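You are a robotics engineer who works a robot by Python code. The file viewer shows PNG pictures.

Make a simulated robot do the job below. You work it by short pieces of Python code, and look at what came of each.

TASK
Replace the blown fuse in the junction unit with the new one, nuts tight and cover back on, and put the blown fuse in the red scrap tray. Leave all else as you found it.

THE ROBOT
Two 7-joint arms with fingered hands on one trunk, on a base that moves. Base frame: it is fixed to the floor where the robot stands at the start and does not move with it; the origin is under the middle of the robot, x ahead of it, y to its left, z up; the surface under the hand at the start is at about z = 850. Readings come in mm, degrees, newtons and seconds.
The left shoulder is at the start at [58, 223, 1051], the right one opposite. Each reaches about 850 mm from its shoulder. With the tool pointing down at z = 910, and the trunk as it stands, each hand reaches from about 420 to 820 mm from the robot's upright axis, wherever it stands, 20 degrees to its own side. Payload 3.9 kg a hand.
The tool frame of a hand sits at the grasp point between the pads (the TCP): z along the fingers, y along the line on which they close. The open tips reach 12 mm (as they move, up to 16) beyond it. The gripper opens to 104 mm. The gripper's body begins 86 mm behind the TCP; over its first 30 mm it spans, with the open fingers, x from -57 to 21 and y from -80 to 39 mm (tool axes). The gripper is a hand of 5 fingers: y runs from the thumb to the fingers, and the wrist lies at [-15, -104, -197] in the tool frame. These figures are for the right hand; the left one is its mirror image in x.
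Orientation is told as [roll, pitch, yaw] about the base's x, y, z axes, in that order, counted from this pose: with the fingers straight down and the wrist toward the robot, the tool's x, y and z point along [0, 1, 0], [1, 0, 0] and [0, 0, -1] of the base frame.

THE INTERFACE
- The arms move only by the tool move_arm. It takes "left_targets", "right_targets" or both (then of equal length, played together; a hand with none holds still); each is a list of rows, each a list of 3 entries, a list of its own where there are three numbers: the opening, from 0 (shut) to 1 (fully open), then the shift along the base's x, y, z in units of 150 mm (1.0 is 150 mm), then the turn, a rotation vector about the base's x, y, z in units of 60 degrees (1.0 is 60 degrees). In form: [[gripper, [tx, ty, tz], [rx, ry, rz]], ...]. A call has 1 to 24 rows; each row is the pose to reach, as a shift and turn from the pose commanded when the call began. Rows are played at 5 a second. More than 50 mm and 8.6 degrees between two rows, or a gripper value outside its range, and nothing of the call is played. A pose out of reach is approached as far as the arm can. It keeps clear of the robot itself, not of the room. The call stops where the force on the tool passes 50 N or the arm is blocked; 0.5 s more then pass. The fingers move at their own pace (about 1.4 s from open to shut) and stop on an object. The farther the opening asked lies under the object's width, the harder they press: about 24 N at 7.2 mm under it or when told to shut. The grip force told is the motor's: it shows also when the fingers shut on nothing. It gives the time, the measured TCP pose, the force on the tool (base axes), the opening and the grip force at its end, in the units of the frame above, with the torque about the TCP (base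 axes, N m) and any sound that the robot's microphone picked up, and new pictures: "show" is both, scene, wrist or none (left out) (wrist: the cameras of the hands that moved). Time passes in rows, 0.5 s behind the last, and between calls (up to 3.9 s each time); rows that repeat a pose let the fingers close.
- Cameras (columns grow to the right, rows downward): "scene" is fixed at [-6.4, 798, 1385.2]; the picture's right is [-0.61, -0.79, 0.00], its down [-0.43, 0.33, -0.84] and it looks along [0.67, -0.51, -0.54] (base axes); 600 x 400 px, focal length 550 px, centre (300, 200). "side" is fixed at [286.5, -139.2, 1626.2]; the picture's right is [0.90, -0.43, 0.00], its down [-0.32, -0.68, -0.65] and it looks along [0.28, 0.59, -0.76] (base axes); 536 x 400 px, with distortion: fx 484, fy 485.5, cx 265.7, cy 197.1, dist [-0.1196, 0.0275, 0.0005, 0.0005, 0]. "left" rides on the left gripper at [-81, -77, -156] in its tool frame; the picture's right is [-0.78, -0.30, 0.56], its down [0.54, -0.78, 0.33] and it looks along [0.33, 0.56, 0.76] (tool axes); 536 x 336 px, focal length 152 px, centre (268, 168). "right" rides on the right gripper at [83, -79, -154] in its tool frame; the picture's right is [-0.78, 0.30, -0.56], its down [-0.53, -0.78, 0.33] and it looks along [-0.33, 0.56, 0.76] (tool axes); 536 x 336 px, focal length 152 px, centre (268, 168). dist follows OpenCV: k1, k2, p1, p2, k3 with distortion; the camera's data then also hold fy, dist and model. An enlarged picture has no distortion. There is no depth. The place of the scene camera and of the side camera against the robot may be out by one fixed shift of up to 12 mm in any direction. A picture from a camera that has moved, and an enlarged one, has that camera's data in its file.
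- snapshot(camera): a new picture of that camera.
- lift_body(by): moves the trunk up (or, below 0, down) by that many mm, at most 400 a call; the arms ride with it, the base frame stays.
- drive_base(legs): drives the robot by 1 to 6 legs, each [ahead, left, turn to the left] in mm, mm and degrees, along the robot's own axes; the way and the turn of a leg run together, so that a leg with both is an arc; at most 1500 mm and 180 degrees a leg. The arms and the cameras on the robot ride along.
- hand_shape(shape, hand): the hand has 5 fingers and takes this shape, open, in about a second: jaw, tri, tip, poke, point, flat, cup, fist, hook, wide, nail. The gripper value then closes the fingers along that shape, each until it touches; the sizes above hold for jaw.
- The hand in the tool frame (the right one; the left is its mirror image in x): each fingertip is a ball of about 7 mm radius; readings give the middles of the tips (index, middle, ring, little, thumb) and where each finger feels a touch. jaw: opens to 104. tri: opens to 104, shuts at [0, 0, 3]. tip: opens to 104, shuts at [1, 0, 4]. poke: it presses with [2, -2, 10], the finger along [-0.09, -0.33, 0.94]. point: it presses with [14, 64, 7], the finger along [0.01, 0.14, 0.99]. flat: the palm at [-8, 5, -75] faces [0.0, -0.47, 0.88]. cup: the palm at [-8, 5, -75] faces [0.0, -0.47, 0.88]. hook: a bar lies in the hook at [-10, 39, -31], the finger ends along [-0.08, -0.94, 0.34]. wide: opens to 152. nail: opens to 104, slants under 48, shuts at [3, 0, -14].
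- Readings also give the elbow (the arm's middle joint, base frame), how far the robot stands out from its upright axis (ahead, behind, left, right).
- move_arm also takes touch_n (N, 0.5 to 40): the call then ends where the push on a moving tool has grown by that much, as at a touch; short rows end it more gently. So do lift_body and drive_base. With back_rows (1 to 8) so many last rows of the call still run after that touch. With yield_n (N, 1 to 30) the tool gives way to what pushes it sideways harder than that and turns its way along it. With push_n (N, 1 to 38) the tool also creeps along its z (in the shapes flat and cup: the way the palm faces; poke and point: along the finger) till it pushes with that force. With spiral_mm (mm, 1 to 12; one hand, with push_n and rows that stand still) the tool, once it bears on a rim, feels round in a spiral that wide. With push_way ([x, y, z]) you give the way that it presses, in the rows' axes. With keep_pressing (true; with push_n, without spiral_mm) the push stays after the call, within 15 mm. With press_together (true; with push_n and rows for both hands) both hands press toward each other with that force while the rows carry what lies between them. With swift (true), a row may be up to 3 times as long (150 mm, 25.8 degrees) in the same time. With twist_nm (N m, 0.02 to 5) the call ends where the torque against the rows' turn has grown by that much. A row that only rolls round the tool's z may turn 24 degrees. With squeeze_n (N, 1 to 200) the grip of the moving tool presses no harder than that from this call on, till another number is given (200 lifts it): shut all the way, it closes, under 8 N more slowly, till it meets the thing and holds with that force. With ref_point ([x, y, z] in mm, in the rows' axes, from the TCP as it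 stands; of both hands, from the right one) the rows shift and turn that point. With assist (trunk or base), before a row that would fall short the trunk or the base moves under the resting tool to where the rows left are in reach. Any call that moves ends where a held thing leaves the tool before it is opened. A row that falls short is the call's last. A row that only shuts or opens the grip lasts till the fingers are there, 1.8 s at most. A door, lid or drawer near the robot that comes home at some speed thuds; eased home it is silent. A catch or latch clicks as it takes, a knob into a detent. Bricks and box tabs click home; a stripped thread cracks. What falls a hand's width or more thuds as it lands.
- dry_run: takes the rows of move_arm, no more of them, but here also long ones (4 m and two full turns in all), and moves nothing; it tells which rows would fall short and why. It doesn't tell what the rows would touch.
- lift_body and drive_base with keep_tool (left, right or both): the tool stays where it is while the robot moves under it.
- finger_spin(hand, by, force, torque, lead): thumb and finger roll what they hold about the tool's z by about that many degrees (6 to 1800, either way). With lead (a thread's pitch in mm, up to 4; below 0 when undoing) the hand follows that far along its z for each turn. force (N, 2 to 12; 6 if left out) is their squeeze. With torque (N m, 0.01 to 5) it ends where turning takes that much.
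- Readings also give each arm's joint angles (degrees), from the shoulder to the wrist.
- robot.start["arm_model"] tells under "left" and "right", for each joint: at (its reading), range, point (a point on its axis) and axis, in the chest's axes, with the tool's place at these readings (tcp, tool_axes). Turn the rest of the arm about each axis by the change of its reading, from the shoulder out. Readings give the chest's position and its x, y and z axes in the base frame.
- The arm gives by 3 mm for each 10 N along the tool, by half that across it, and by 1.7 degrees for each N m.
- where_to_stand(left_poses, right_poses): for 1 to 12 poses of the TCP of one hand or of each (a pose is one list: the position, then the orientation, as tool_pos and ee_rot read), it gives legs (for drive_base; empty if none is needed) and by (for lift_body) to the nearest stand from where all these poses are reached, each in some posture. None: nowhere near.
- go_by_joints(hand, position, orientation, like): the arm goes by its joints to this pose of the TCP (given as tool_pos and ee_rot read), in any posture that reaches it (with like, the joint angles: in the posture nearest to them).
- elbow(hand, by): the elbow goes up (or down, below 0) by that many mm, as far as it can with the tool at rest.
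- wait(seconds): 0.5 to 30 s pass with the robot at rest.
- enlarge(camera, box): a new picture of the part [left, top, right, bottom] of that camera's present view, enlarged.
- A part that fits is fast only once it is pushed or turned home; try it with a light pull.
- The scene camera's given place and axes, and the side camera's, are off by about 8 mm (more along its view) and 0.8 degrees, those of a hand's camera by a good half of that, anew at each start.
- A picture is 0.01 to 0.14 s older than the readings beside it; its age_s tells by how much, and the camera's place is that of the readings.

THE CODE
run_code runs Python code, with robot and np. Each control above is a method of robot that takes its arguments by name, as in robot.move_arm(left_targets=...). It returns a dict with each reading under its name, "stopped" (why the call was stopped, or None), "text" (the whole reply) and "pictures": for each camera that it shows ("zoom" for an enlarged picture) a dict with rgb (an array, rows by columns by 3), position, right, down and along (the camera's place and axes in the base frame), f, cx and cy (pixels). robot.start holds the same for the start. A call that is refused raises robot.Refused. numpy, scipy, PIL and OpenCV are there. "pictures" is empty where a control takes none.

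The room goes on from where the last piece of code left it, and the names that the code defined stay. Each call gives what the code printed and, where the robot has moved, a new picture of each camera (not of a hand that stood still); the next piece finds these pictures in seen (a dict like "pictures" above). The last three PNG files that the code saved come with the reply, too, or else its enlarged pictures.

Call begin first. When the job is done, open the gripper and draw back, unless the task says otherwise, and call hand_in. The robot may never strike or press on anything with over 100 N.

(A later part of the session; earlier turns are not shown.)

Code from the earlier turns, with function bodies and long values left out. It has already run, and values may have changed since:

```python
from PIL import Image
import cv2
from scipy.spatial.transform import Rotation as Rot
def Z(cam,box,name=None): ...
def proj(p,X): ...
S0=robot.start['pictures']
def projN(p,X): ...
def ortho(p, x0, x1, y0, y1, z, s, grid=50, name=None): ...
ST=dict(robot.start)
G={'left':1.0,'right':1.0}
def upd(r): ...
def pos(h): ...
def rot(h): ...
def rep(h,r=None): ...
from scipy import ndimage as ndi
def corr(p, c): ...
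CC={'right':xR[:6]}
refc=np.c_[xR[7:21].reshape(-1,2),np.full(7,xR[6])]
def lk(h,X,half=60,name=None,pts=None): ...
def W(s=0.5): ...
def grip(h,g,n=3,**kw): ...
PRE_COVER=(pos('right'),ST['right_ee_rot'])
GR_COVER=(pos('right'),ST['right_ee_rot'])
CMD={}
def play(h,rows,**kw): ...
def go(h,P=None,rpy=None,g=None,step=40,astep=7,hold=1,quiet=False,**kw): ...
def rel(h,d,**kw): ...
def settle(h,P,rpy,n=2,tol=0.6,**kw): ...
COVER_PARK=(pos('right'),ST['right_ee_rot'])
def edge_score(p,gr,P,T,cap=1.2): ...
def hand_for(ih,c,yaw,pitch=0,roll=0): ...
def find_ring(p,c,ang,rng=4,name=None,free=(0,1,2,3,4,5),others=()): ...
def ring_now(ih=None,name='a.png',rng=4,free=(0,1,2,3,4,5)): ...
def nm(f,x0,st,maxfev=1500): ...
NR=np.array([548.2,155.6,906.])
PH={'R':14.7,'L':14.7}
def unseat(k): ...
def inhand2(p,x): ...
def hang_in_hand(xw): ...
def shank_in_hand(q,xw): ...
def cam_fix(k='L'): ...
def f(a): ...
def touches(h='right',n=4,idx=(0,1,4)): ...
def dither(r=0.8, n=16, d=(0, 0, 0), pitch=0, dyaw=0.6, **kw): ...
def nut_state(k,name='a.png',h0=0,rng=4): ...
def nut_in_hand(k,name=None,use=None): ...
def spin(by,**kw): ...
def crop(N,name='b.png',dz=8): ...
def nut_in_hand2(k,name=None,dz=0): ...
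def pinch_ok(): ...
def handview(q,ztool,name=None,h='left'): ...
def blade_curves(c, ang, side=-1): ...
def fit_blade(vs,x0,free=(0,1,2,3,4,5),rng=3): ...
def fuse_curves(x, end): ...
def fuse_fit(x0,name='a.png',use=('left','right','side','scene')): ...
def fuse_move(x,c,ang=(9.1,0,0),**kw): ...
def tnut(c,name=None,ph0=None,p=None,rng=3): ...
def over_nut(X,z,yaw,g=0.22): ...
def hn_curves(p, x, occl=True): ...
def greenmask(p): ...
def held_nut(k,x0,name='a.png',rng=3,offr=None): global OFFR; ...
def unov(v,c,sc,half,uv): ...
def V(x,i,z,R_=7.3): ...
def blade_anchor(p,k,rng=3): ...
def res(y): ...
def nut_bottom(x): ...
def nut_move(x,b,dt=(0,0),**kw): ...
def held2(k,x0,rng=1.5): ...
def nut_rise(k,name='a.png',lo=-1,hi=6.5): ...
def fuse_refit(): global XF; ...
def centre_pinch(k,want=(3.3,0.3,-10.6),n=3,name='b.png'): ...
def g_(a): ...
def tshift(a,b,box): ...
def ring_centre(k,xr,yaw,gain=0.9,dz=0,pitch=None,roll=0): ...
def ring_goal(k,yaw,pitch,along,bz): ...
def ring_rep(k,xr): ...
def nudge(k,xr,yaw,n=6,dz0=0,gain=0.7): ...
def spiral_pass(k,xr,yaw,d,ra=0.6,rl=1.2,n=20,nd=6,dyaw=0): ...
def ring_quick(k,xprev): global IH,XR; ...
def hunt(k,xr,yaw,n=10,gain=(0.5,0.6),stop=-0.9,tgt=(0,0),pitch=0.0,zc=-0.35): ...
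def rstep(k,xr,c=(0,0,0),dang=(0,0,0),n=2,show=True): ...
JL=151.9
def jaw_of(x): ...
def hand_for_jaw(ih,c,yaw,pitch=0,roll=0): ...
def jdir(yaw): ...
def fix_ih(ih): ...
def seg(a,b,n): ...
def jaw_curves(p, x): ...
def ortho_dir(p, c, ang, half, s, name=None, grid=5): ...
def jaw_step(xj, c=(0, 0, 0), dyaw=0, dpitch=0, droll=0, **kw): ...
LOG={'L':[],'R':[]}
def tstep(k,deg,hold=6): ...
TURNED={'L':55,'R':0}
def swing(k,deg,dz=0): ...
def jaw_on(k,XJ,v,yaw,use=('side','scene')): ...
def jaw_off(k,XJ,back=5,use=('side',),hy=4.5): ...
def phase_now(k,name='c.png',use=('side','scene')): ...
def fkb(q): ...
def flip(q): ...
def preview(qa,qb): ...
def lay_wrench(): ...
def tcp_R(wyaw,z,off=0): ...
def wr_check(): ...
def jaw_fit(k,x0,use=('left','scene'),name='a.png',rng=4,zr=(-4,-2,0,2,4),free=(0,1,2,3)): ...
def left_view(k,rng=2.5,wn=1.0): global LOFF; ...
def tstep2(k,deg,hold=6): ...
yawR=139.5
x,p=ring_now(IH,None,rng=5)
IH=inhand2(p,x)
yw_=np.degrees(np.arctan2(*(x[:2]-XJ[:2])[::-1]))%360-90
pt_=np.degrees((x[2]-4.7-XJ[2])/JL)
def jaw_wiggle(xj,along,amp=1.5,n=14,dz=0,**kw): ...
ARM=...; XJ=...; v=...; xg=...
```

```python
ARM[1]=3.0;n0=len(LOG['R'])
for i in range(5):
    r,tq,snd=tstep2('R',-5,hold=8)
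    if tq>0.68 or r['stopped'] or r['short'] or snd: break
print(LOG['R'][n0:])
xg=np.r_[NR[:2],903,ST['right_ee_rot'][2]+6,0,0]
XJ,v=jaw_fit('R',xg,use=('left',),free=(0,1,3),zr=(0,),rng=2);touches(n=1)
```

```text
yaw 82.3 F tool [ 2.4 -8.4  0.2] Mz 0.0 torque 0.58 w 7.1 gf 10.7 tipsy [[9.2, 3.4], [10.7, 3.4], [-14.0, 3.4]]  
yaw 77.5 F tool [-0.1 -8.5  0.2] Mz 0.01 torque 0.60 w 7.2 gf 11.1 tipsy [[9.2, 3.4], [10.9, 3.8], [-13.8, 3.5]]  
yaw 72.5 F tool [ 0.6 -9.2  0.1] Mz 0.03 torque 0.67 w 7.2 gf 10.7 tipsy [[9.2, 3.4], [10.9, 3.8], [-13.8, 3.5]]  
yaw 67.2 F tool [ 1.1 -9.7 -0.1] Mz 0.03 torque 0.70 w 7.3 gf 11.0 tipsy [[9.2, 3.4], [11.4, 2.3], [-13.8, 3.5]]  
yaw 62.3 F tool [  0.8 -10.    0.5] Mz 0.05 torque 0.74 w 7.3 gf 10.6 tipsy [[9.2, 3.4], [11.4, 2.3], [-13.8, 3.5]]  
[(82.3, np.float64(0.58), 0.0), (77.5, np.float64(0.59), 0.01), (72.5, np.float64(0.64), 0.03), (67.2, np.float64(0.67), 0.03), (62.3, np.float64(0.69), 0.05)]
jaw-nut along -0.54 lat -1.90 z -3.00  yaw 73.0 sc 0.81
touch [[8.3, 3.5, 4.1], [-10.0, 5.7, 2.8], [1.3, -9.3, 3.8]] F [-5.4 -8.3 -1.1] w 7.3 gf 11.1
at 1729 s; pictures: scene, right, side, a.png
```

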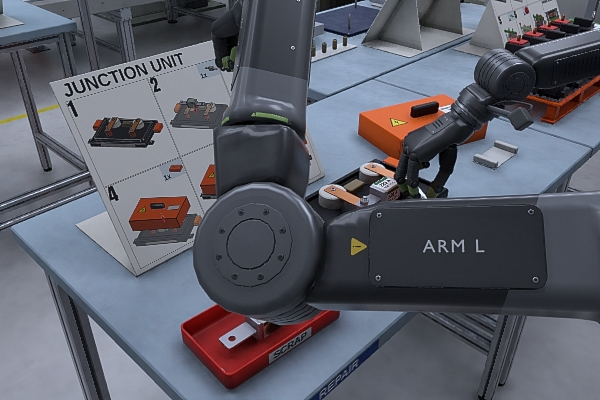

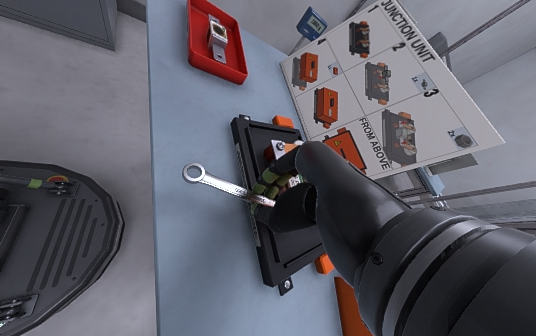

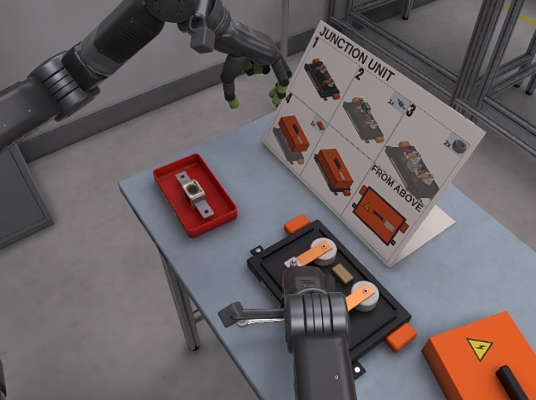

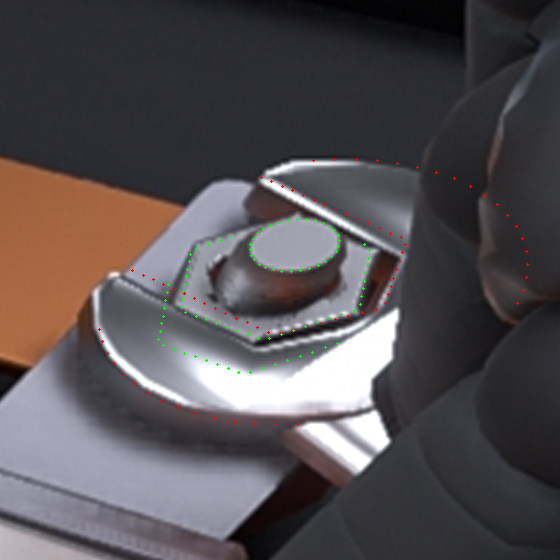

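```python
PH['R']=59.5
XJ,v=jaw_off('R',XJ,back=8,use=('left',),hy=-2.3)
if v[0]<-16:
    rel('right',[0,0,8]-2*jdir(XJ[3]),step=2,quiet=True)
    rel('right',[0,0,70],step=10,quiet=True);W();rep('right')
```

```text
yaw 70.4 F tool [ 1.9 -0.8  0.5] Mz 0.02 torque 0.07 w 8.7 gf 10.8 tipsy [[12.1, 5.2], [13.4, 4.1], [-10.9, 2.0]]  
F [-1.  -0.5  0. ]
jaw-nut along -0.24 lat -1.70 z -3.00  yaw 72.7 sc 0.89
F along 0.2 lat -0.3 z -0.5 TCP [472.1 175.9 908.6] w 9.1
jaw-nut along -7.98 lat -1.97 z -2.70  yaw 72.7 sc 0.83
F along -0.1 lat 0.1 z -0.8 TCP [459.5 177.2 909. ] w 8.1
jaw-nut along -19.74 lat 2.38 z -2.00  yaw 72.7 sc 0.92
right t 1743.7 pos [458.  177.5 988.1] rot [0.5, -2.4, 70.4] F [-1.2, -0.5, 0.0] M [0.0, 0.01, 0.02] w 8.8 gf 11.3 stop: None
at 1744 s; pictures: scene, right, side, b.png, a.png
```

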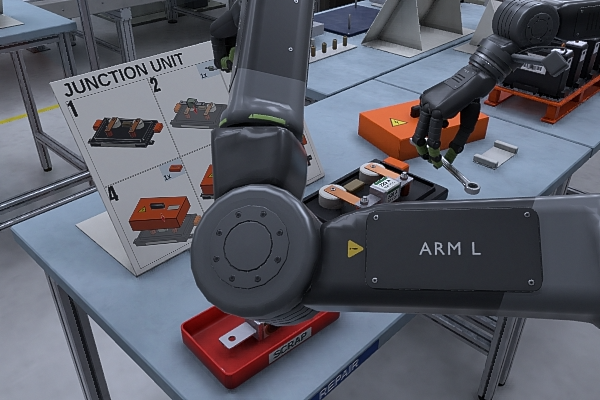

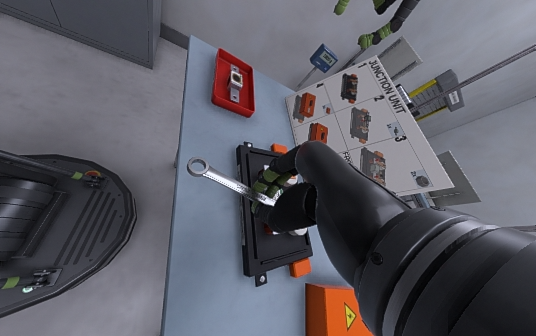

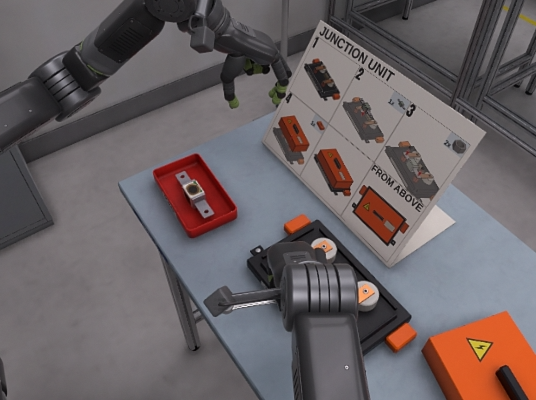

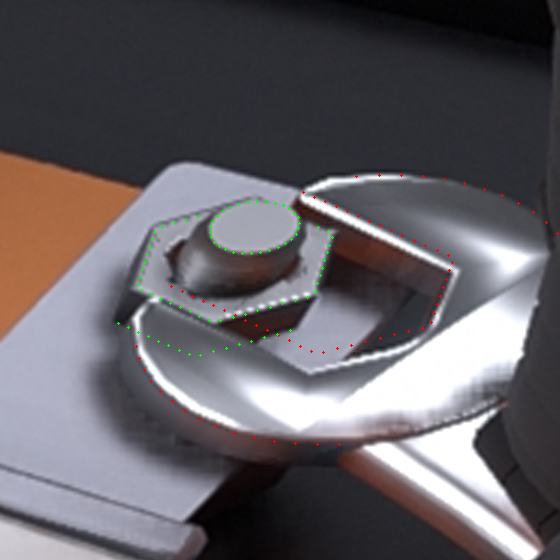

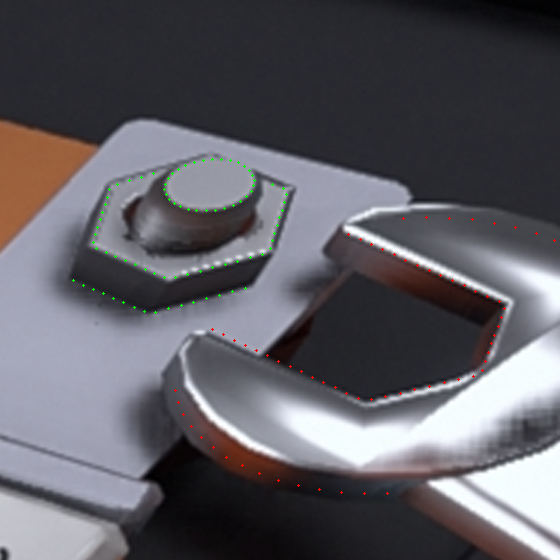

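```python
go('right',[500,40,990],[0,0,35],step=20,astep=4,quiet=True)
go('right',[540,-70,985],[0,0,8],step=20,astep=4,quiet=True);W()
x,p=ring_now(IH,None,rng=8);IH=inhand2(p,x)
RING_REST=np.array([544.0,-55.0,871.4]);YREST=8.8
P,R=hand_for(IH,RING_REST+[0,0,40],YREST);go('right',P,R,step=18,astep=3,quiet=True);W()
x,p=ring_now(IH,None,rng=6);IH=inhand2(p,x)
P,R=hand_for(IH,RING_REST+[0,0,8],YREST);go('right',P,R,step=6,astep=2,touch_n=2);W()
x,p=ring_now(IH,None,rng=5);IH=inhand2(p,x)
Z('scene',[470,130,530,170],'b.png')
Z('side',[270,235,390,325],'a.png')
phase_now('R',name=None or 'c.png');phase_now('L',name='c.png');
```

```text
ring [526.4  12.3 977.6  10.   -4.   -1. ] score 1.09 in hand [81.9 -1.8  7.9]
ring [542.9 -53.1 912.   11.   -0.2   2.5] score 1.08 in hand [81.9 -4.3  6.5]
right t 1752.9 pos [ 554.  -135.6  880.6] rot [3.7, -1.3, 4.3] F [-0.2, 0.7, -0.3] M [-0.04, 0.0, 0.0] w 6.7 gf 11.0 stop: None
   > right_touch: [[8.1, 6.3, 3.9], [-9.1, 6.8, 4.3], -, -, [0.1, -7.1, 2.9]]
ring [545.4 -53.1 880.4   7.5   0.2   0.1] score 1.07 in hand [82.7 -2.4  5.7]
[(np.float64(59.5), np.float64(1.05), [0.0, -0.0]), (np.float64(1.0), np.float64(1.14), [-0.1, 0.2])]
[(np.float64(5.0), np.float64(0.93), [-0.1, -0.1]), (np.float64(6.5), np.float64(0.92), [-0.1, 0.1])]
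at 1753 s; pictures: scene, right, side, b.png, a.png, c.png
```

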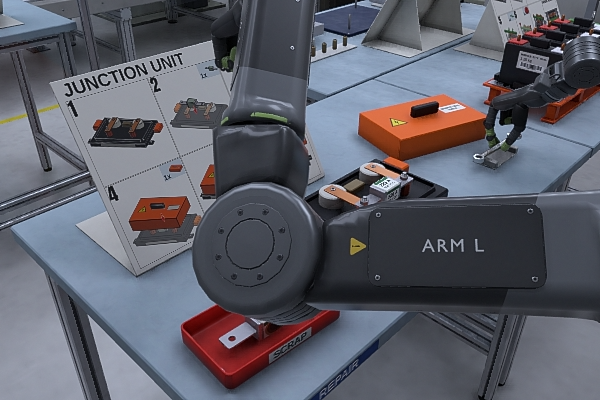

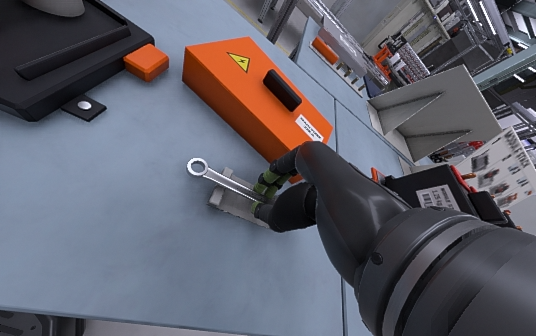

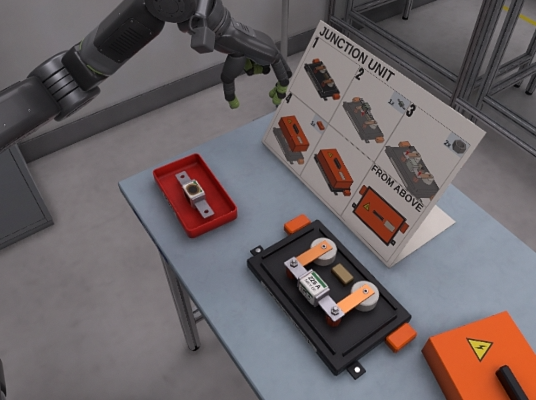

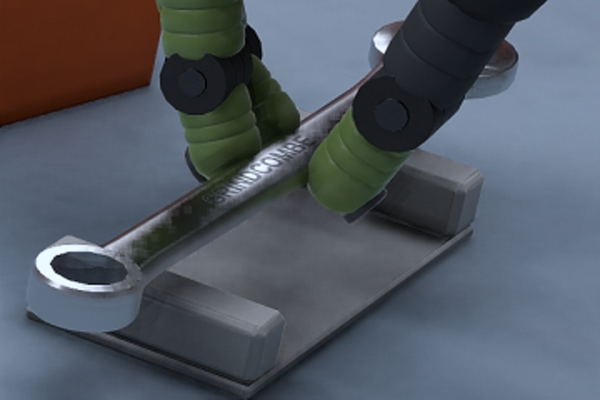

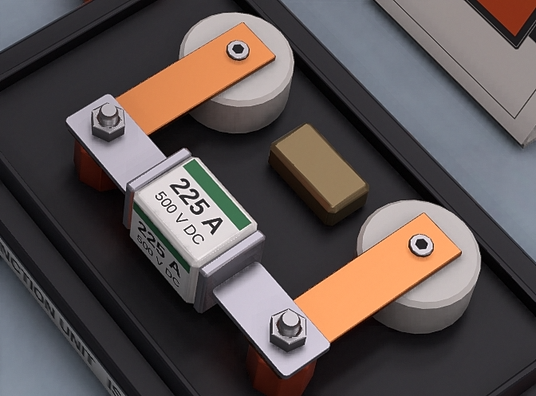

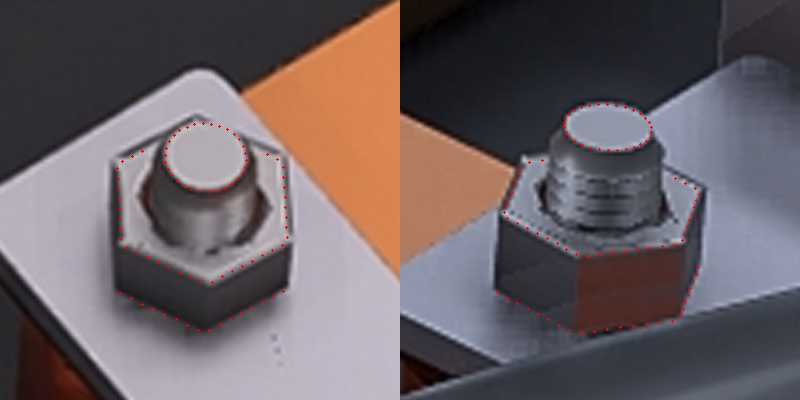

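```python
r=rel('right',[0,-1.0,871.3-pos('right')[2]],step=1.2,touch_n=1.5,hold=3);W();touches(n=1)
a=Z('scene',[470,130,530,170])
if pos('right')[2]<873.5:
    grip('right',0.22,n=4)
    rel('right',[0,0,30],step=5,touch_n=2,quiet=True)
    rel('right',[0,0,70],step=20,quiet=True);W()
    b=Z('scene',[470,130,530,170]);Image.fromarray(np.hstack([a['rgb'],b['rgb']])).save('a.png')
    p=lk('right',[544,-55,871.4],half=14);xw,s=find_ring(p,[544,-55,871.4],[8.8,0,0],5,None,free=(0,1,3));print(xw,s)
print(COVER_PARK,PRE_COVER,GR_COVER)
print(refc)
```

```text
right t 1755.8 pos [ 552.9 -135.8  872.7] rot [3.7, -1.3, 4.3] F [-0.3, 0.4, 0.4] M [-0.01, 0.02, 0.01] w 6.1 gf 10.3 stop: stopped in row 9 (right hand): the force on the tool changed by as much as was asked; the commanded pose now lies on the row's line, as far along as the tool got
   > right_touch: [[8.3, 7.0, 4.0], [-9.4, 6.4, 3.9], -, -, [1.4, -7.9, 4.4]]
   > stopped in row 9 (right hand): the force on the tool changed by as much as was asked; the commanded pose now lies on the row's line, as far along as the tool got
touch [[8.9, 5.8, 4.3], [-8.6, 7.2, 3.5], [1.3, -8.1, 3.8]] F [-0.1  0.3  0.4] w 6.1 gf 11.0
right t 1758.7 pos [ 552.9 -135.8  872.4] rot [3.7, -1.3, 4.3] F [0.3, -1.0, -0.2] M [0.01, -0.01, 0.02] w 24.7 gf 0.1 stop: None
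   > left_mean force: [0.1, -0.09, 0.16]
   > right_mean force: [0.08, 0.03, 0.11]
[543.5 -54.5 871.4   7.2   0.    0. ] 1.0902829394342286
(array([718.8, -80. , 918.4]), [-0.2, 0.1, -3.2]) (array([572.3, 216.6, 939.2]), [-0.3, 0.0, 9.2]) (array([572.5, 215.4, 938.2]), [-0.4, 0.1, 9.2])
[[538.9 308.5 924.3]
 [573.2 296.2 924.3]
 [544.4 274.  924.3]
 [563.2 166.8 924.3]
 [593.1 171.6 924.3]
 [602.8 111.9 924.3]
 [572.7 107.2 924.3]]
at 1762 s; pictures: scene, right, side, a.png
```

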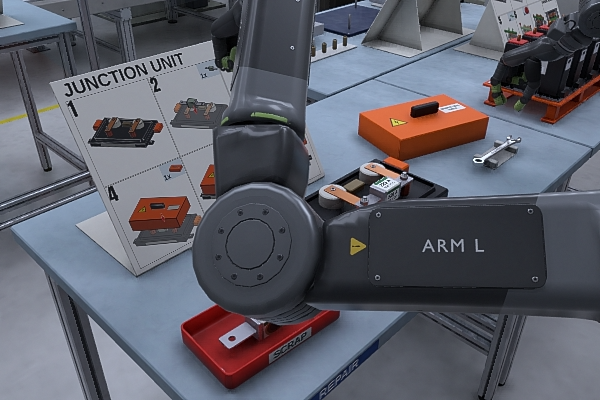

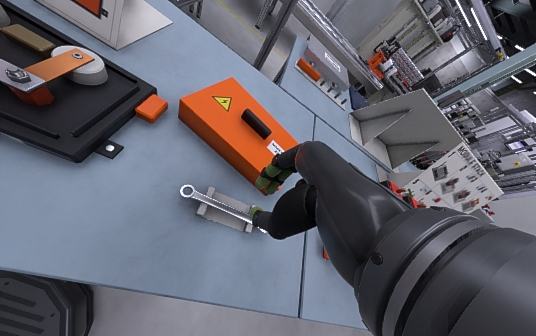

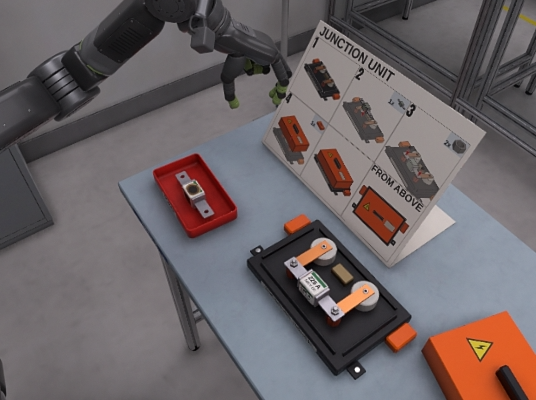

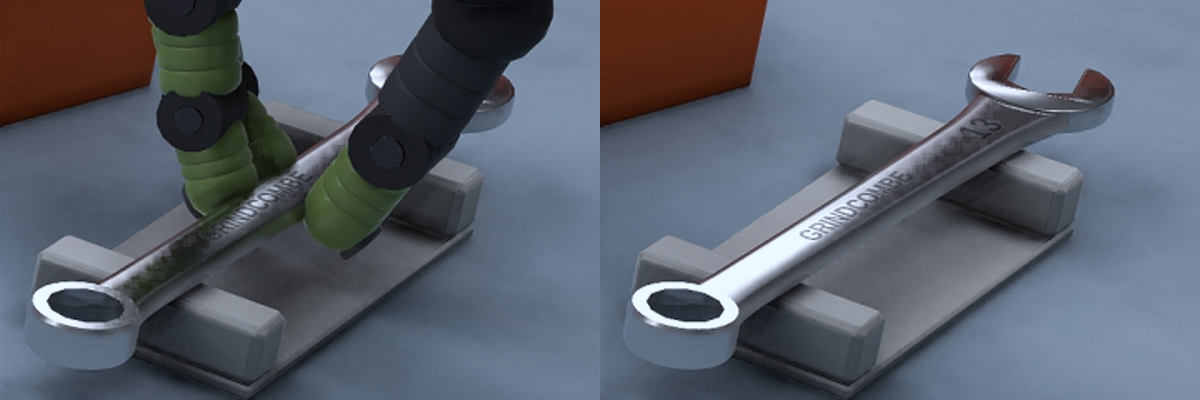

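```python
go('left',[440,540,1130],[0,0,0],step=25);print(ST['left_elbow'])
go('right',[640,-100,1010],[0,0,0],step=25,quiet=True)
r=upd(robot.hand_shape(shape='jaw',hand='right'));G['right']=1.0
grip('right',0.40,n=6,squeeze_n=200)
settle('right',COVER_PARK[0]+[0,0,45],[0,0,-3.2],step=20)
print(ST['right_joint angles'],ST['right_fingertips'])
q=lk('right',[719,-80,905],half=110,name='a.png');ortho(q,640,800,-220,60,904.3,3,20,'b.png');
```

```text
left t 1764.1 pos [ 444.2  537.3 1128.1] rot [0.3, 0.2, -0.2] F [0.2, 0.2, 0.1] M [0.03, 0.03, 0.0] w 52.4 gf 0.1 stop: None
[160.2, 701.2, 1133.5]
right t 1770.1 pos [ 640.8 -100.6 1010.4] rot [0.1, 0.0, 0.3] F [-0.5, -0.2, 0.7] M [0.03, 0.0, 0.04] w 41.7 gf 0.0 stop: None
   > left_mean force: [-0.1, 0.0, -0.06]
   > right_mean force: [0.02, -0.06, -0.09]
right t 1773.4 pos [718.1 -81.1 965.3] rot [-0.4, 0.0, -3.2] F [0.9, 0.7, -0.2] M [-0.01, 0.0, 0.02] w 41.5 gf 0.0 stop: None
[90.1, 27.1, -94.4, 45.0, 76.4, -51.6, 27.1] [[6.4, 28.1, 4.3], [-11.0, 27.5, 4.3], [-26.7, 28.6, 0.9], [-42.9, 30.8, -12.3], [-0.1, -28.8, 2.9]]
at 1773 s; pictures: scene, right, left, side, a.png, b.png
```

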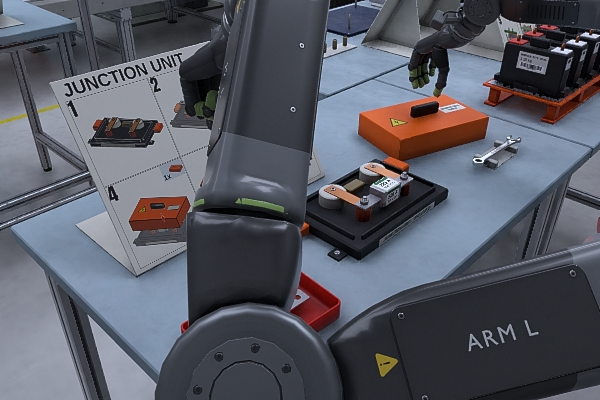

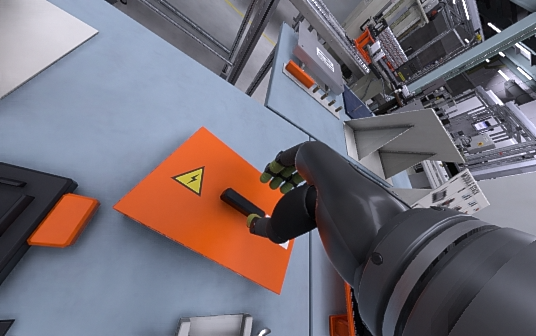

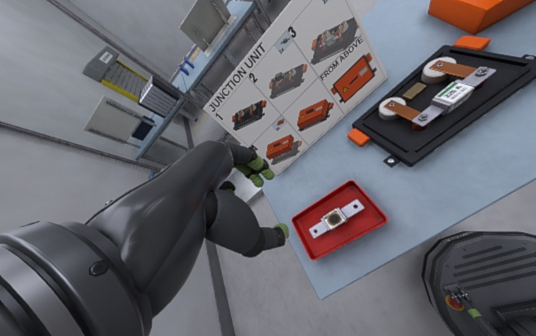

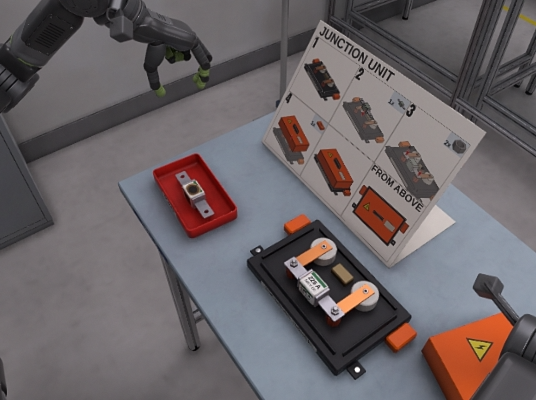

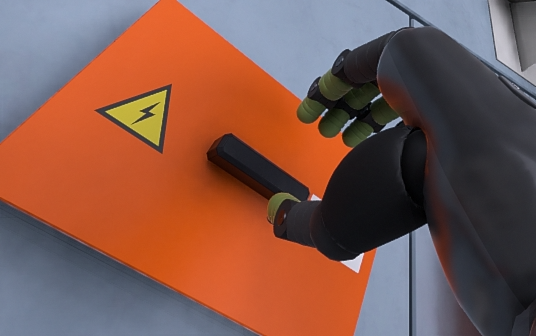

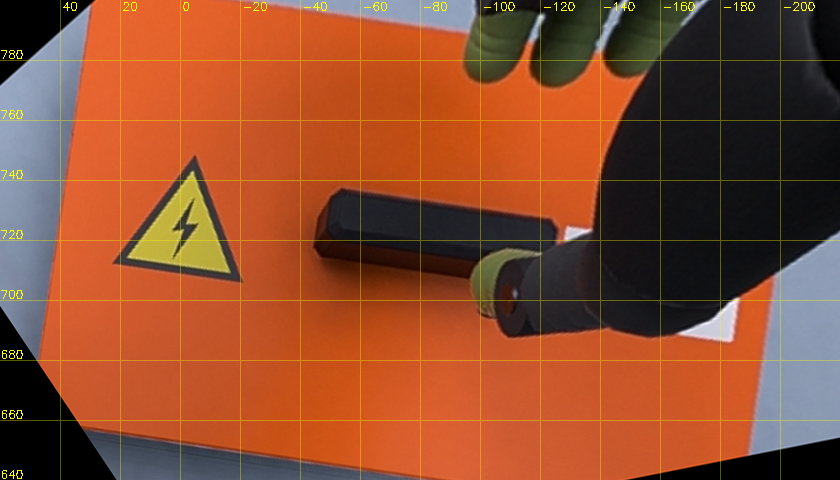

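```python
pr=corr(robot.snapshot(camera='right')['pictures']['right'],CC['right'])
q=lk('right',[719,-80,905],pts=[[640,50,904],[810,30,904],[630,-200,904],[780,-220,904]])
ortho(q,620,820,-230,70,904.3,3,20,'a.png')
sdv=corr(Z('side',[235,205,425,385]),CC['side'])
ortho(sdv,470,670,70,370,876,3,20,'b.png')
scv=corr(Z('scene',[280,150,460,270],'c.png'),CC['scene'])
```

```text
at 1773 s; pictures: a.png, b.png, c.png
```

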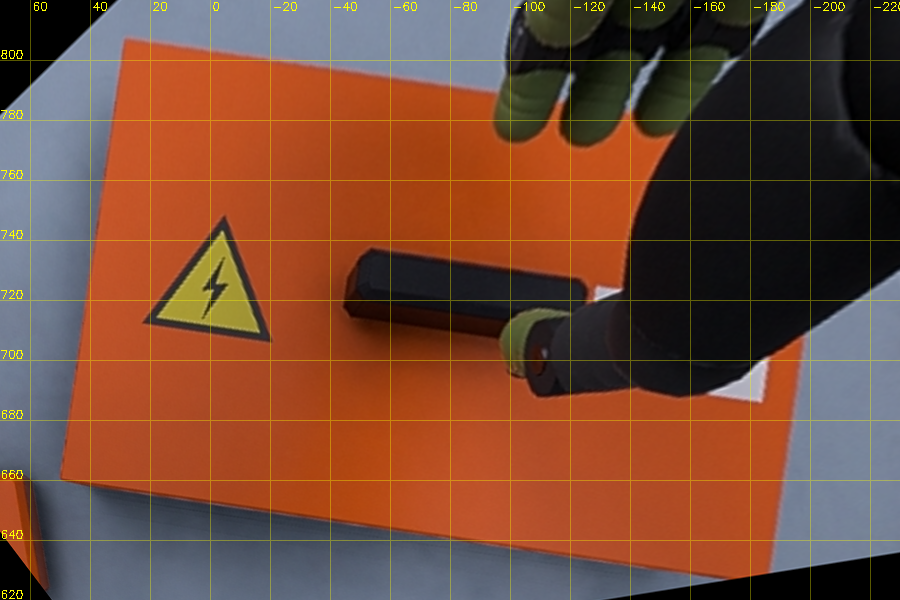

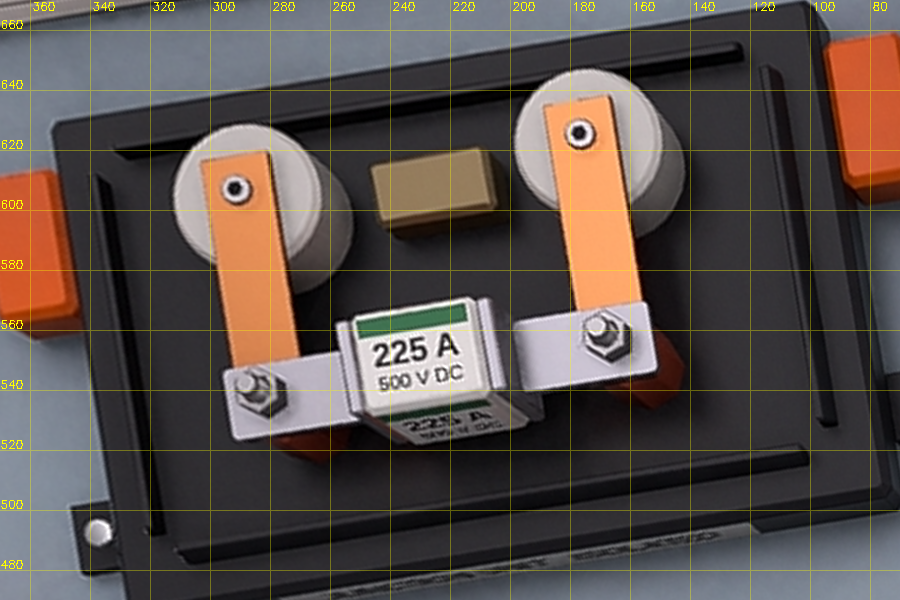

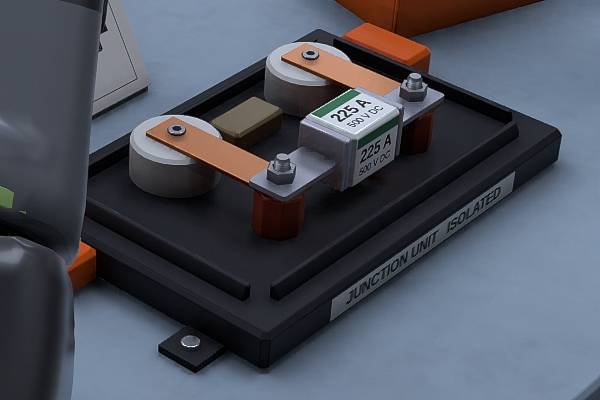

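```python
CD=dict(a=74.2,b=119.0,h=54.0)
def box_curves(p,x,D=None):
    D=D or CD;a,b,h=D['a'],D['b'],D['h']
    R=Rot.from_euler('xyz',[x[4],x[5],x[3]],degrees=True).as_matrix();cam=R.T@(p['position']-x[:3]);out=[]
    C=[(a,b),(-a,b),(-a,-b),(a,-b)];vis=[cam[1]>b,cam[0]<-a,cam[1]<-b,cam[0]>a]
    for i in range(4):
        c0,c1=C[i],C[(i+1)%4];z=-h if vis[i] else 0
        P,T=seg(c0+(z,),c1+(z,),30);out.append((P,T))
        if vis[i]!=vis[i-1]: out.append(seg(c0+(-3,),c0+(-h+3,),12))
    P,T=[np.concatenate(z) for z in zip(*out)]
    return x[:3]+P@R.T,T@R.T,np.ones(len(P))
def orange(p,sig):
    im=p['rgb'].astype('f4');o=np.clip((im[...,0]-im[...,2])/(im[...,0]+im[...,2]+25),0,.5)*20
    return ndi.gaussian_filter(o,sig,order=(0,1)),ndi.gaussian_filter(o,sig,order=(1,0))
def box_fit(vs,x0,free=(0,1,2,3,4,5),sigs=(4,2,1),dims=False,name=None):
    x=np.array(x0,float);free=list(free);D=dict(CD)
    for sig in sigs:
        grs=[orange(v,sig) for v in vs]
        def f(y):
            z=x.copy();z[free]=y[:len(free)];D_=dict(a=y[-3],b=y[-2],h=y[-1]) if dims else D
            return -sum(edge_score(v,g,*box_curves(v,z,D_)[:2]).mean() for v,g in zip(vs,grs))
        y0=np.r_[x[free],[D['a'],D['b'],D['h']] if dims else []];st=np.r_[np.array([1,1,1,.5,.5,.5])[free],[.5]*3 if dims else []]*sig/2
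        r=nm(f,y0,st,2500);x[free]=r.x[:len(free)]
        if dims: D=dict(a=r.x[-3],b=r.x[-2],h=r.x[-1])
    if name:
        ims=[]
        for v in vs:
            im=cv2.resize(v['rgb'],None,fx=1.5,fy=1.5,interpolation=cv2.INTER_CUBIC);u,w=projN(v,box_curves(v,x,D)[0])
            for a_,b_ in zip(u,w):
                if np.isfinite(a_) and abs(a_)<3000 and abs(b_)<3000: cv2.circle(im,(int((a_+.5)*1.5),int((b_+.5)*1.5)),1,(0,255,255),-1)
            ims.append(np.pad(im,((0,600-im.shape[0]),(0,0),(0,0))))
        Image.fromarray(np.hstack(ims)).save(name)
    return x,-r.fun/len(vs),D
sc_now=corr(Z('scene',[350,80,500,180]),CC['scene'])
XC,s,D=box_fit([q,sc_now],[717,-78.7,904.3,-8.2,0,0],free=(0,1,3),dims=True,name='a.png');print(XC,s,D)
CD=D
for v in(q,sc_now): print(box_fit([v],XC,free=(0,1,3))[:2])
s0=corr(S0['scene'],CC['scene']);d0=corr(S0['side'],CC['side'])
XH,s,_=box_fit([s0,d0],[571.8,216.8,924.3,9.1,0,0],free=(0,1,2,3),sigs=(1.5,0.8),name='b.png');print(XH,s)
for v in(s0,d0): print(box_fit([v],np.r_[XH[:2],924.3,XH[3:]],free=(0,1,3),sigs=(1.5,0.8))[:2])
```

```text
[715.8 -78.1 904.3  -8.4   0.    0. ] 1.364144555301726 {'a': np.float64(73.80051323299446), 'b': np.float64(118.75218800612775), 'h': np.float64(53.799620048249)}
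(array([716. , -78.2, 904.3,  -8.4,   0. ,   0. ]), np.float64(1.401128087697388))
(array([715.1, -77.4, 904.3,  -8.6,   0. ,   0. ]), np.float64(1.417489572689632))
[569.7 218.4 925.1   9.3   0.    0. ] 1.4695752324391376
(array([570.9, 218. , 924.3,   9.4,   0. ,   0. ]), np.float64(1.669782236485678))
(array([569.6, 215.2, 924.3,   9.3,   0. ,   0. ]), np.float64(1.2710706482349992))
at 1773 s; pictures: a.png, b.png
```

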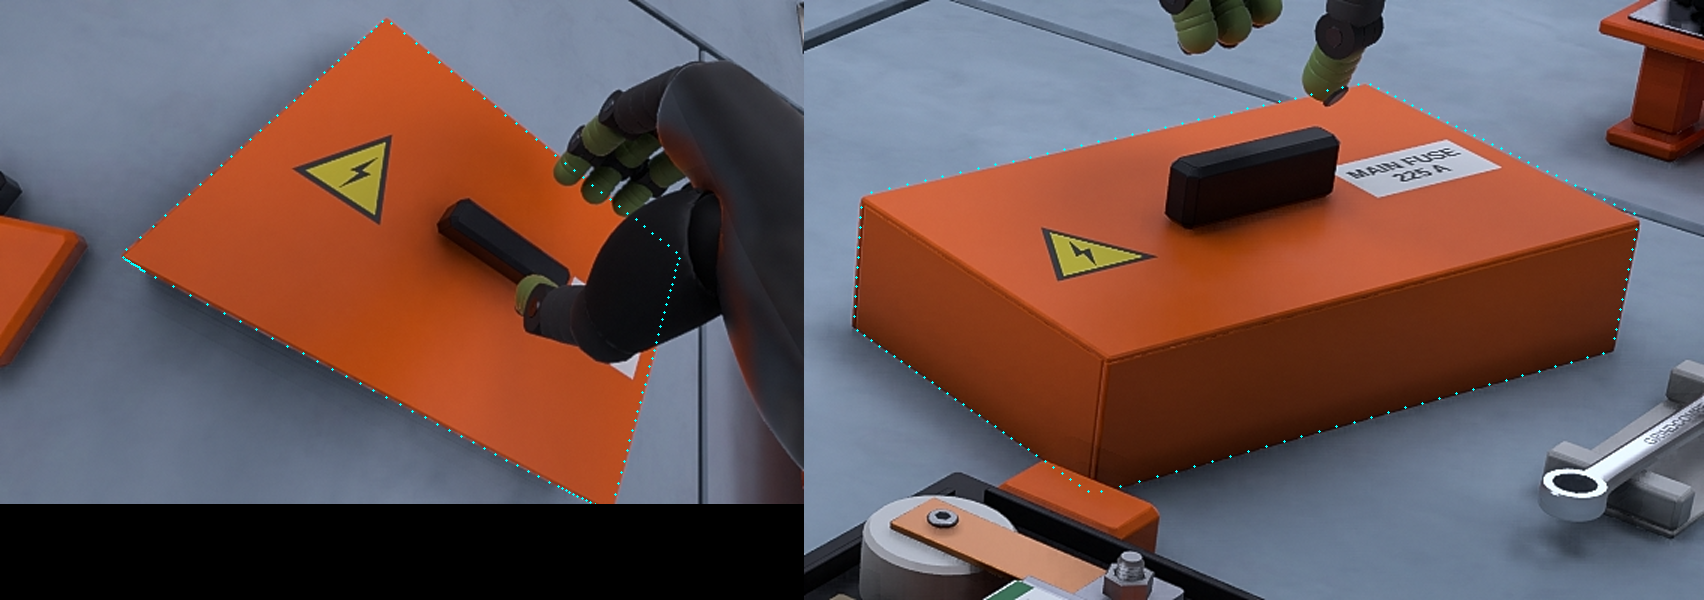

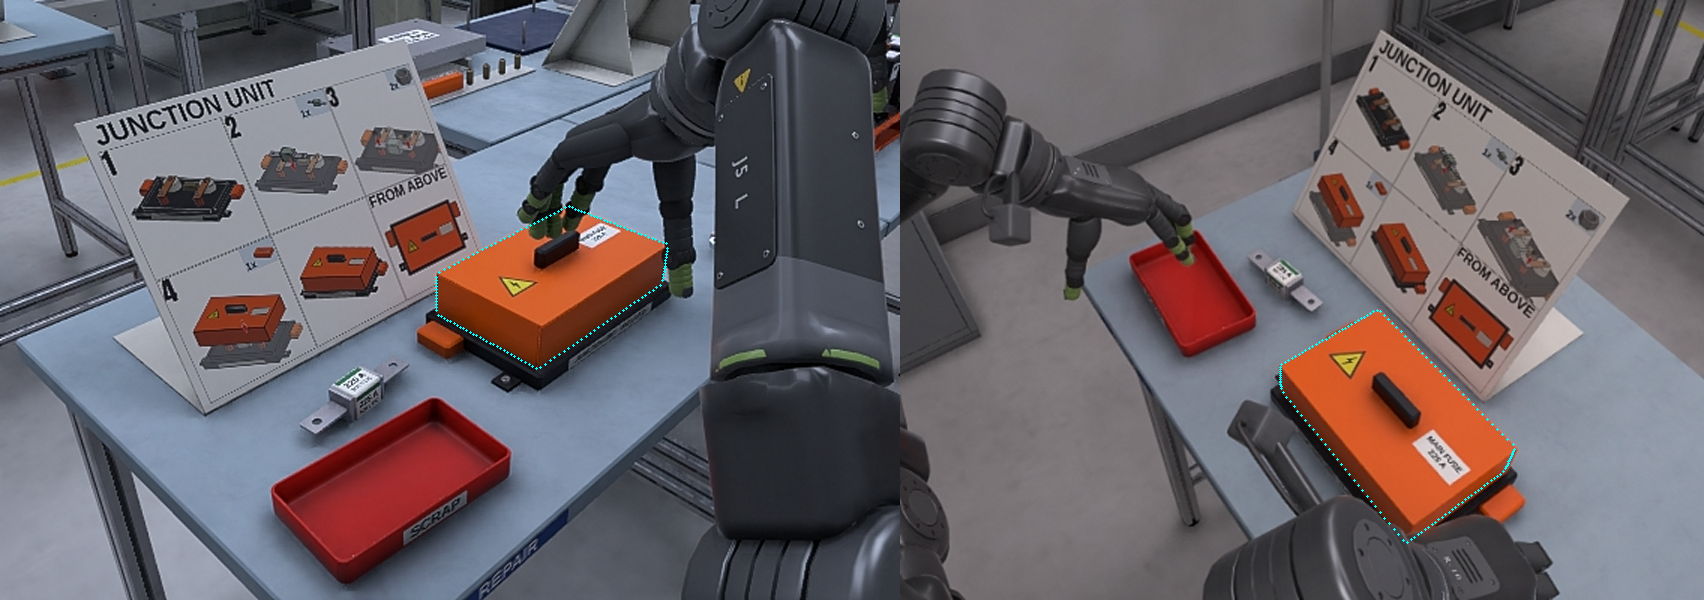

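```python
HOME=np.array([571.3,216.8,924.3,9.3,0,0])
yc=-6.5
settle('right',[716.5,-78.0,945],[0,0,yc],step=15)
settle('right',[716.5,-78.0,918.3],[0,0,yc],step=6,touch_n=4)
grip('right',0.0,n=6);touches(n=1,idx=(0,1,2,4))
r=rel('right',[0,0,25],step=5,hold=2);touches(n=1,idx=(0,1,2,4))
def cover_views(x,use=('right','scene')):
    R=Rot.from_euler('xyz',[x[4],x[5],x[3]],degrees=True).as_matrix()
    pts=[x[:3]+R@[sa*80,sb*125,z] for sa in(1,-1) for sb in(1,-1) for z in(0,-58)];vs=[]
    for k in use:
        if k in('right','left'): vs.append(lk(k,x[:3],pts=pts))
        else:
            U=np.array([proj(corr(S0[k],CC[k]),X) for X in pts]);lo=U.min(0);hi=U.max(0);c=(lo+hi)/2;W_,H_=(600,400) if k=='scene' else (536,400)
            hh=max((hi-lo)[1]/2+2,((hi-lo)[0]/2+2)*H_/W_);hw=hh*W_/H_;c=np.clip(c,[hw,hh],[W_-hw,H_-hh])
            vs.append(corr(Z(k,[int(c[0]-hw),int(c[1]-hh),int(c[0]+hw),int(c[1]+hh)]),CC[k]))
    return vs
x0=XC+[0,0,pos('right')[2]-918.3,0,0,0]
XC1,s,_=box_fit(cover_views(x0),x0,sigs=(6,3,1.2),name='a.png');print(XC1,s,pos('right'),ST['right_ee_rot'])
```

```text
right t 1776.0 pos [715.  -77.2 943.8] rot [-0.1, 0.0, -6.8] F [0.9, 0.4, 0.0] M [-0.01, -0.01, 0.01] w 41.5 gf 0.0 stop: None
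right t 1779.5 pos [716.9 -78.4 917.8] rot [-0.1, 0.2, -6.3] F [0.3, 0.0, 0.0] M [-0.02, 0.01, 0.02] w 41.5 gf 0.1 stop: None
right t 1781.8 pos [717.  -78.4 917.5] rot [-0.1, 0.1, -6.2] F [0.1, 0.1, 0.0] M [-0.03, -0.01, 0.08] w 9.3 gf 24.5 stop: None
   > left_mean force: [-0.03, 0.05, 0.05]
   > right_mean force: [-0.01, -0.11, 0.09]
   > right_touch: [[6.4, 6.5, 3.8], [-9.7, 6.4, 3.1], [-26.9, 4.6, 1.1], -, [0.6, -8.5, 3.1]]
touch [[6.0, 7.6, 4.1], [-9.4, 6.1, 3.0], [-26.4, 5.3, 1.3], [0.0, -9.0, 2.8]] F [-0.2 -0.1  0.3] w 9.1 gf 24.2
right t 1783.8 pos [717.5 -78.5 943.5] rot [-0.1, 0.2, -6.3] F [0.5, -1.0, -2.6] M [0.02, 0.02, 0.04] w 9.0 gf 24.1 stop: None
   > left_mean force: [0.23, -0.07, -0.27]
   > right_mean force: [-0.11, -0.04, -2.59]
   > right_touch: [[8.2, 8.5, 3.6], [-10.5, 6.0, 2.9], [-26.1, 4.1, 0.3], -, [1.0, -8.3, 3.3]]
touch [[7.9, 8.8, 4.4], [-10.7, 6.4, 3.4], [-26.4, 4.0, -0.2], [1.9, -9.2, 3.4]] F [-0.1  0.  -2.3] w 9.0 gf 24.1
[717.5 -76.4 928.2 -13.1  -0.9   0.8] 1.310968102599421 [717.5 -78.4 943.4] [-0.1, 0.2, -6.3]
at 1784 s; pictures: scene, right, side, a.png
```

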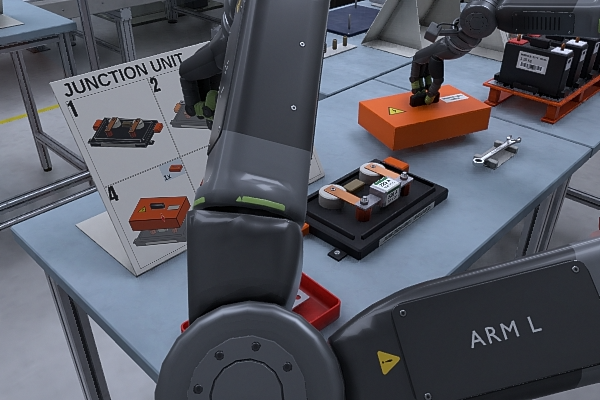

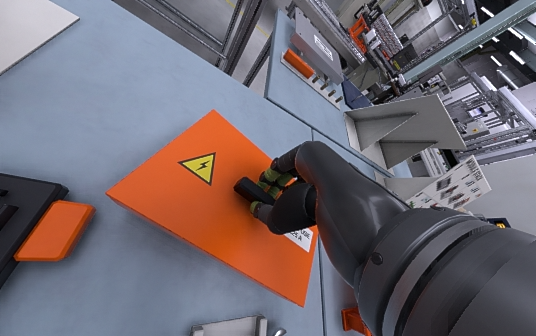

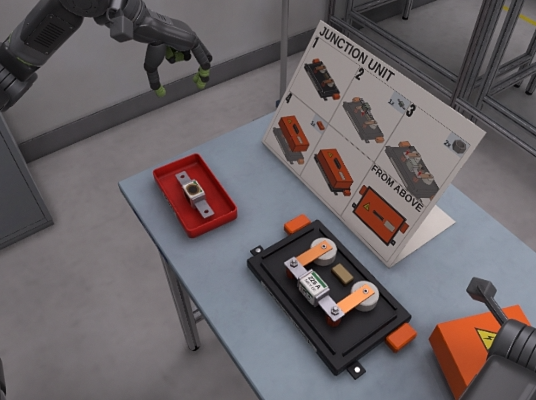

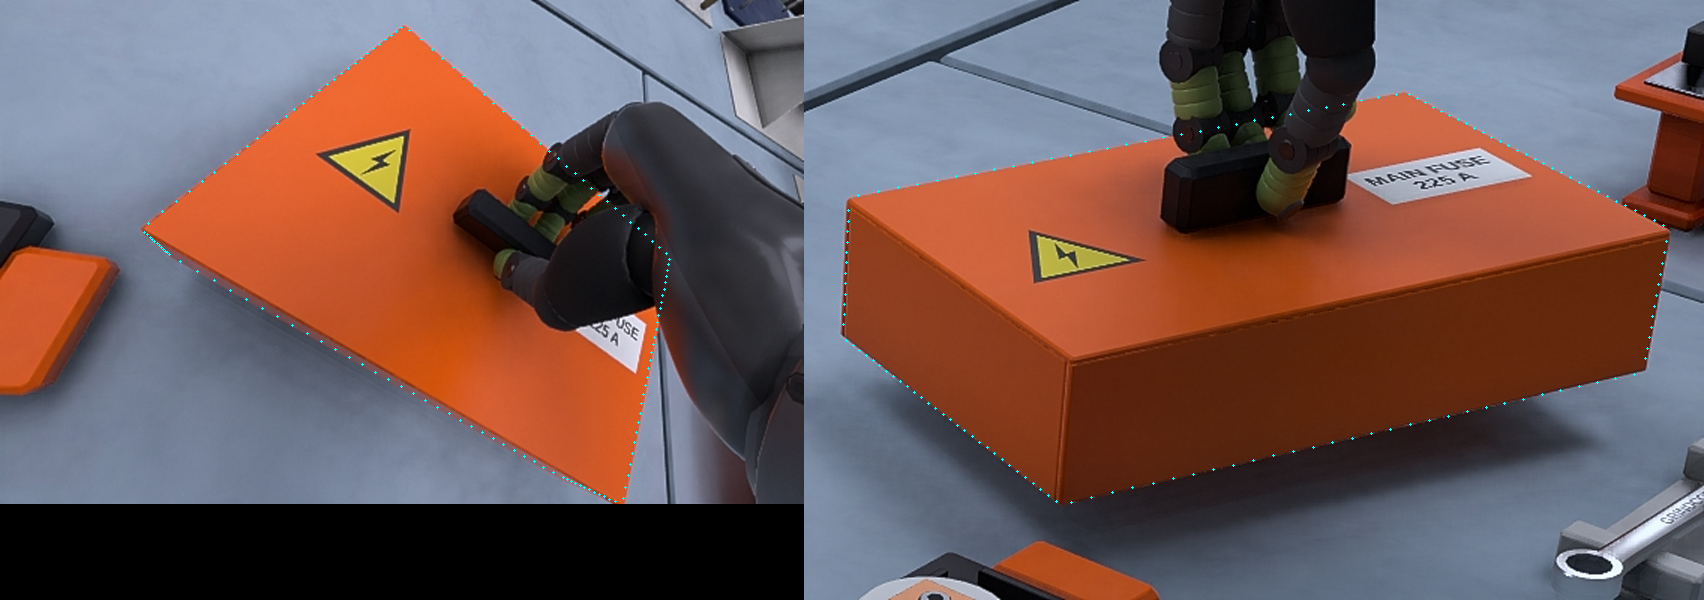

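```python
print(CMD)
s=robot.wait(seconds=0.5)
print(s['text'])
```

```text
{'right': (array([716.5, -78. , 943.3]), array([[ 0.1,  1. ,  0. ],
       [ 1. , -0.1,  0. ],
       [ 0. ,  0. , -1. ]])), 'left': (array([ 440.,  540., 1130.]), array([[ 0.,  1.,  0.],
       [ 1., -0.,  0.],
       [-0., -0., -1.]]))}
t: 1784.8
left_tool_pos: [442.3, 537.7, 1127.8]
left_ee_rot: [0.2, 0.1, -0.2]
left_wrist_force: [-0.2, -0.5, -0.7]
left_mean force: [0.08, -0.11, 0.15]
left_moment: [-0.01, -0.02, -0.01]
left_grip_width: 52.4
left_grasp_force: 0.0
left_shape: tri
left_fingertips: [[-9.2, 33.7, 2.8], [8.7, 33.2, 3.8], [24.6, -6.5, -56.2], [36.9, -8.1, -62.4], [0.3, -33.4, 3.1]]
left_joint angles: [60.0, 63.2, -23.8, 115.5, 67.5, -100.5, 33.6]
left_elbow: [160.5, 705.4, 1135.2]
right_tool_pos: [717.4, -78.5, 943.3]
right_ee_rot: [-0.1, 0.2, -6.3]
right_wrist_force: [0.4, 0.4, -2.9]
right_mean force: [-0.29, 0.13, -2.5]
right_moment: [-0.04, 0.03, 0.0]
right_grip_width: 9.0
right_grasp_force: 23.2
right_shape: jaw
right_fingertips: [[8.1, 12.8, 3.8], [-10.4, 11.4, 3.6], [-27.6, 9.1, 0.0], [-43.5, 8.8, -12.2], [2.0, -13.1, 3.3]]
right_touch: [[7.5, 8.2, 4.3], [-9.9, 6.3, 3.5], [-25.7, 4.3, 0.2], -, [1.1, -9.0, 2.8]]
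right_joint angles: [87.9, 26.3, -95.4, 44.8, 73.4, -50.2, 32.9]
right_elbow: [318.3, -156.0, 1177.8]
trunk travel left (down, up): [-312.0, 80.0]
robot x, y, heading: [0.8, 189.3, 0.0]
stands out: [768.0, 358.0, 592.0, 413.0]
chest position: [-20.9, 191.3, 1198.5]
chest axes: [[0.9997, -0.0002, -0.0255], [0.0002, 1.0, -0.0006], [0.0255, 0.0006, 0.9997]]
at 1785 s; pictures: scene, side
```

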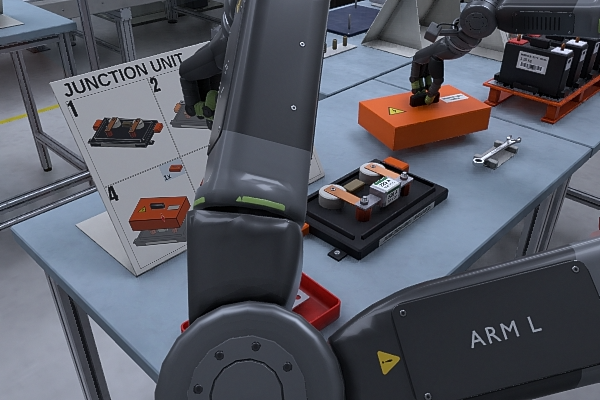

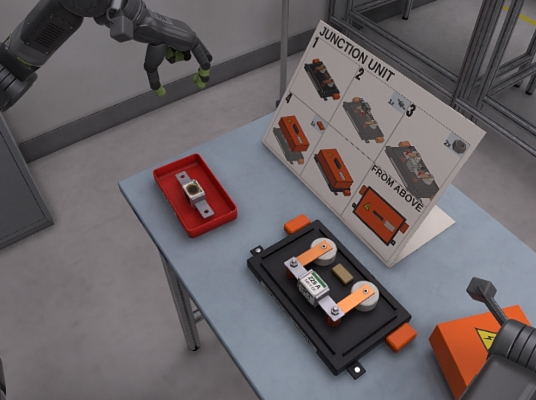

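```python
Z('side',[255,90,435,250],'a.png');Z('side',[235,205,435,390],'b.png');Z('scene',[295,145,455,265],'c.png')
```

```text
at 1785 s; pictures: a.png, b.png, c.png
```

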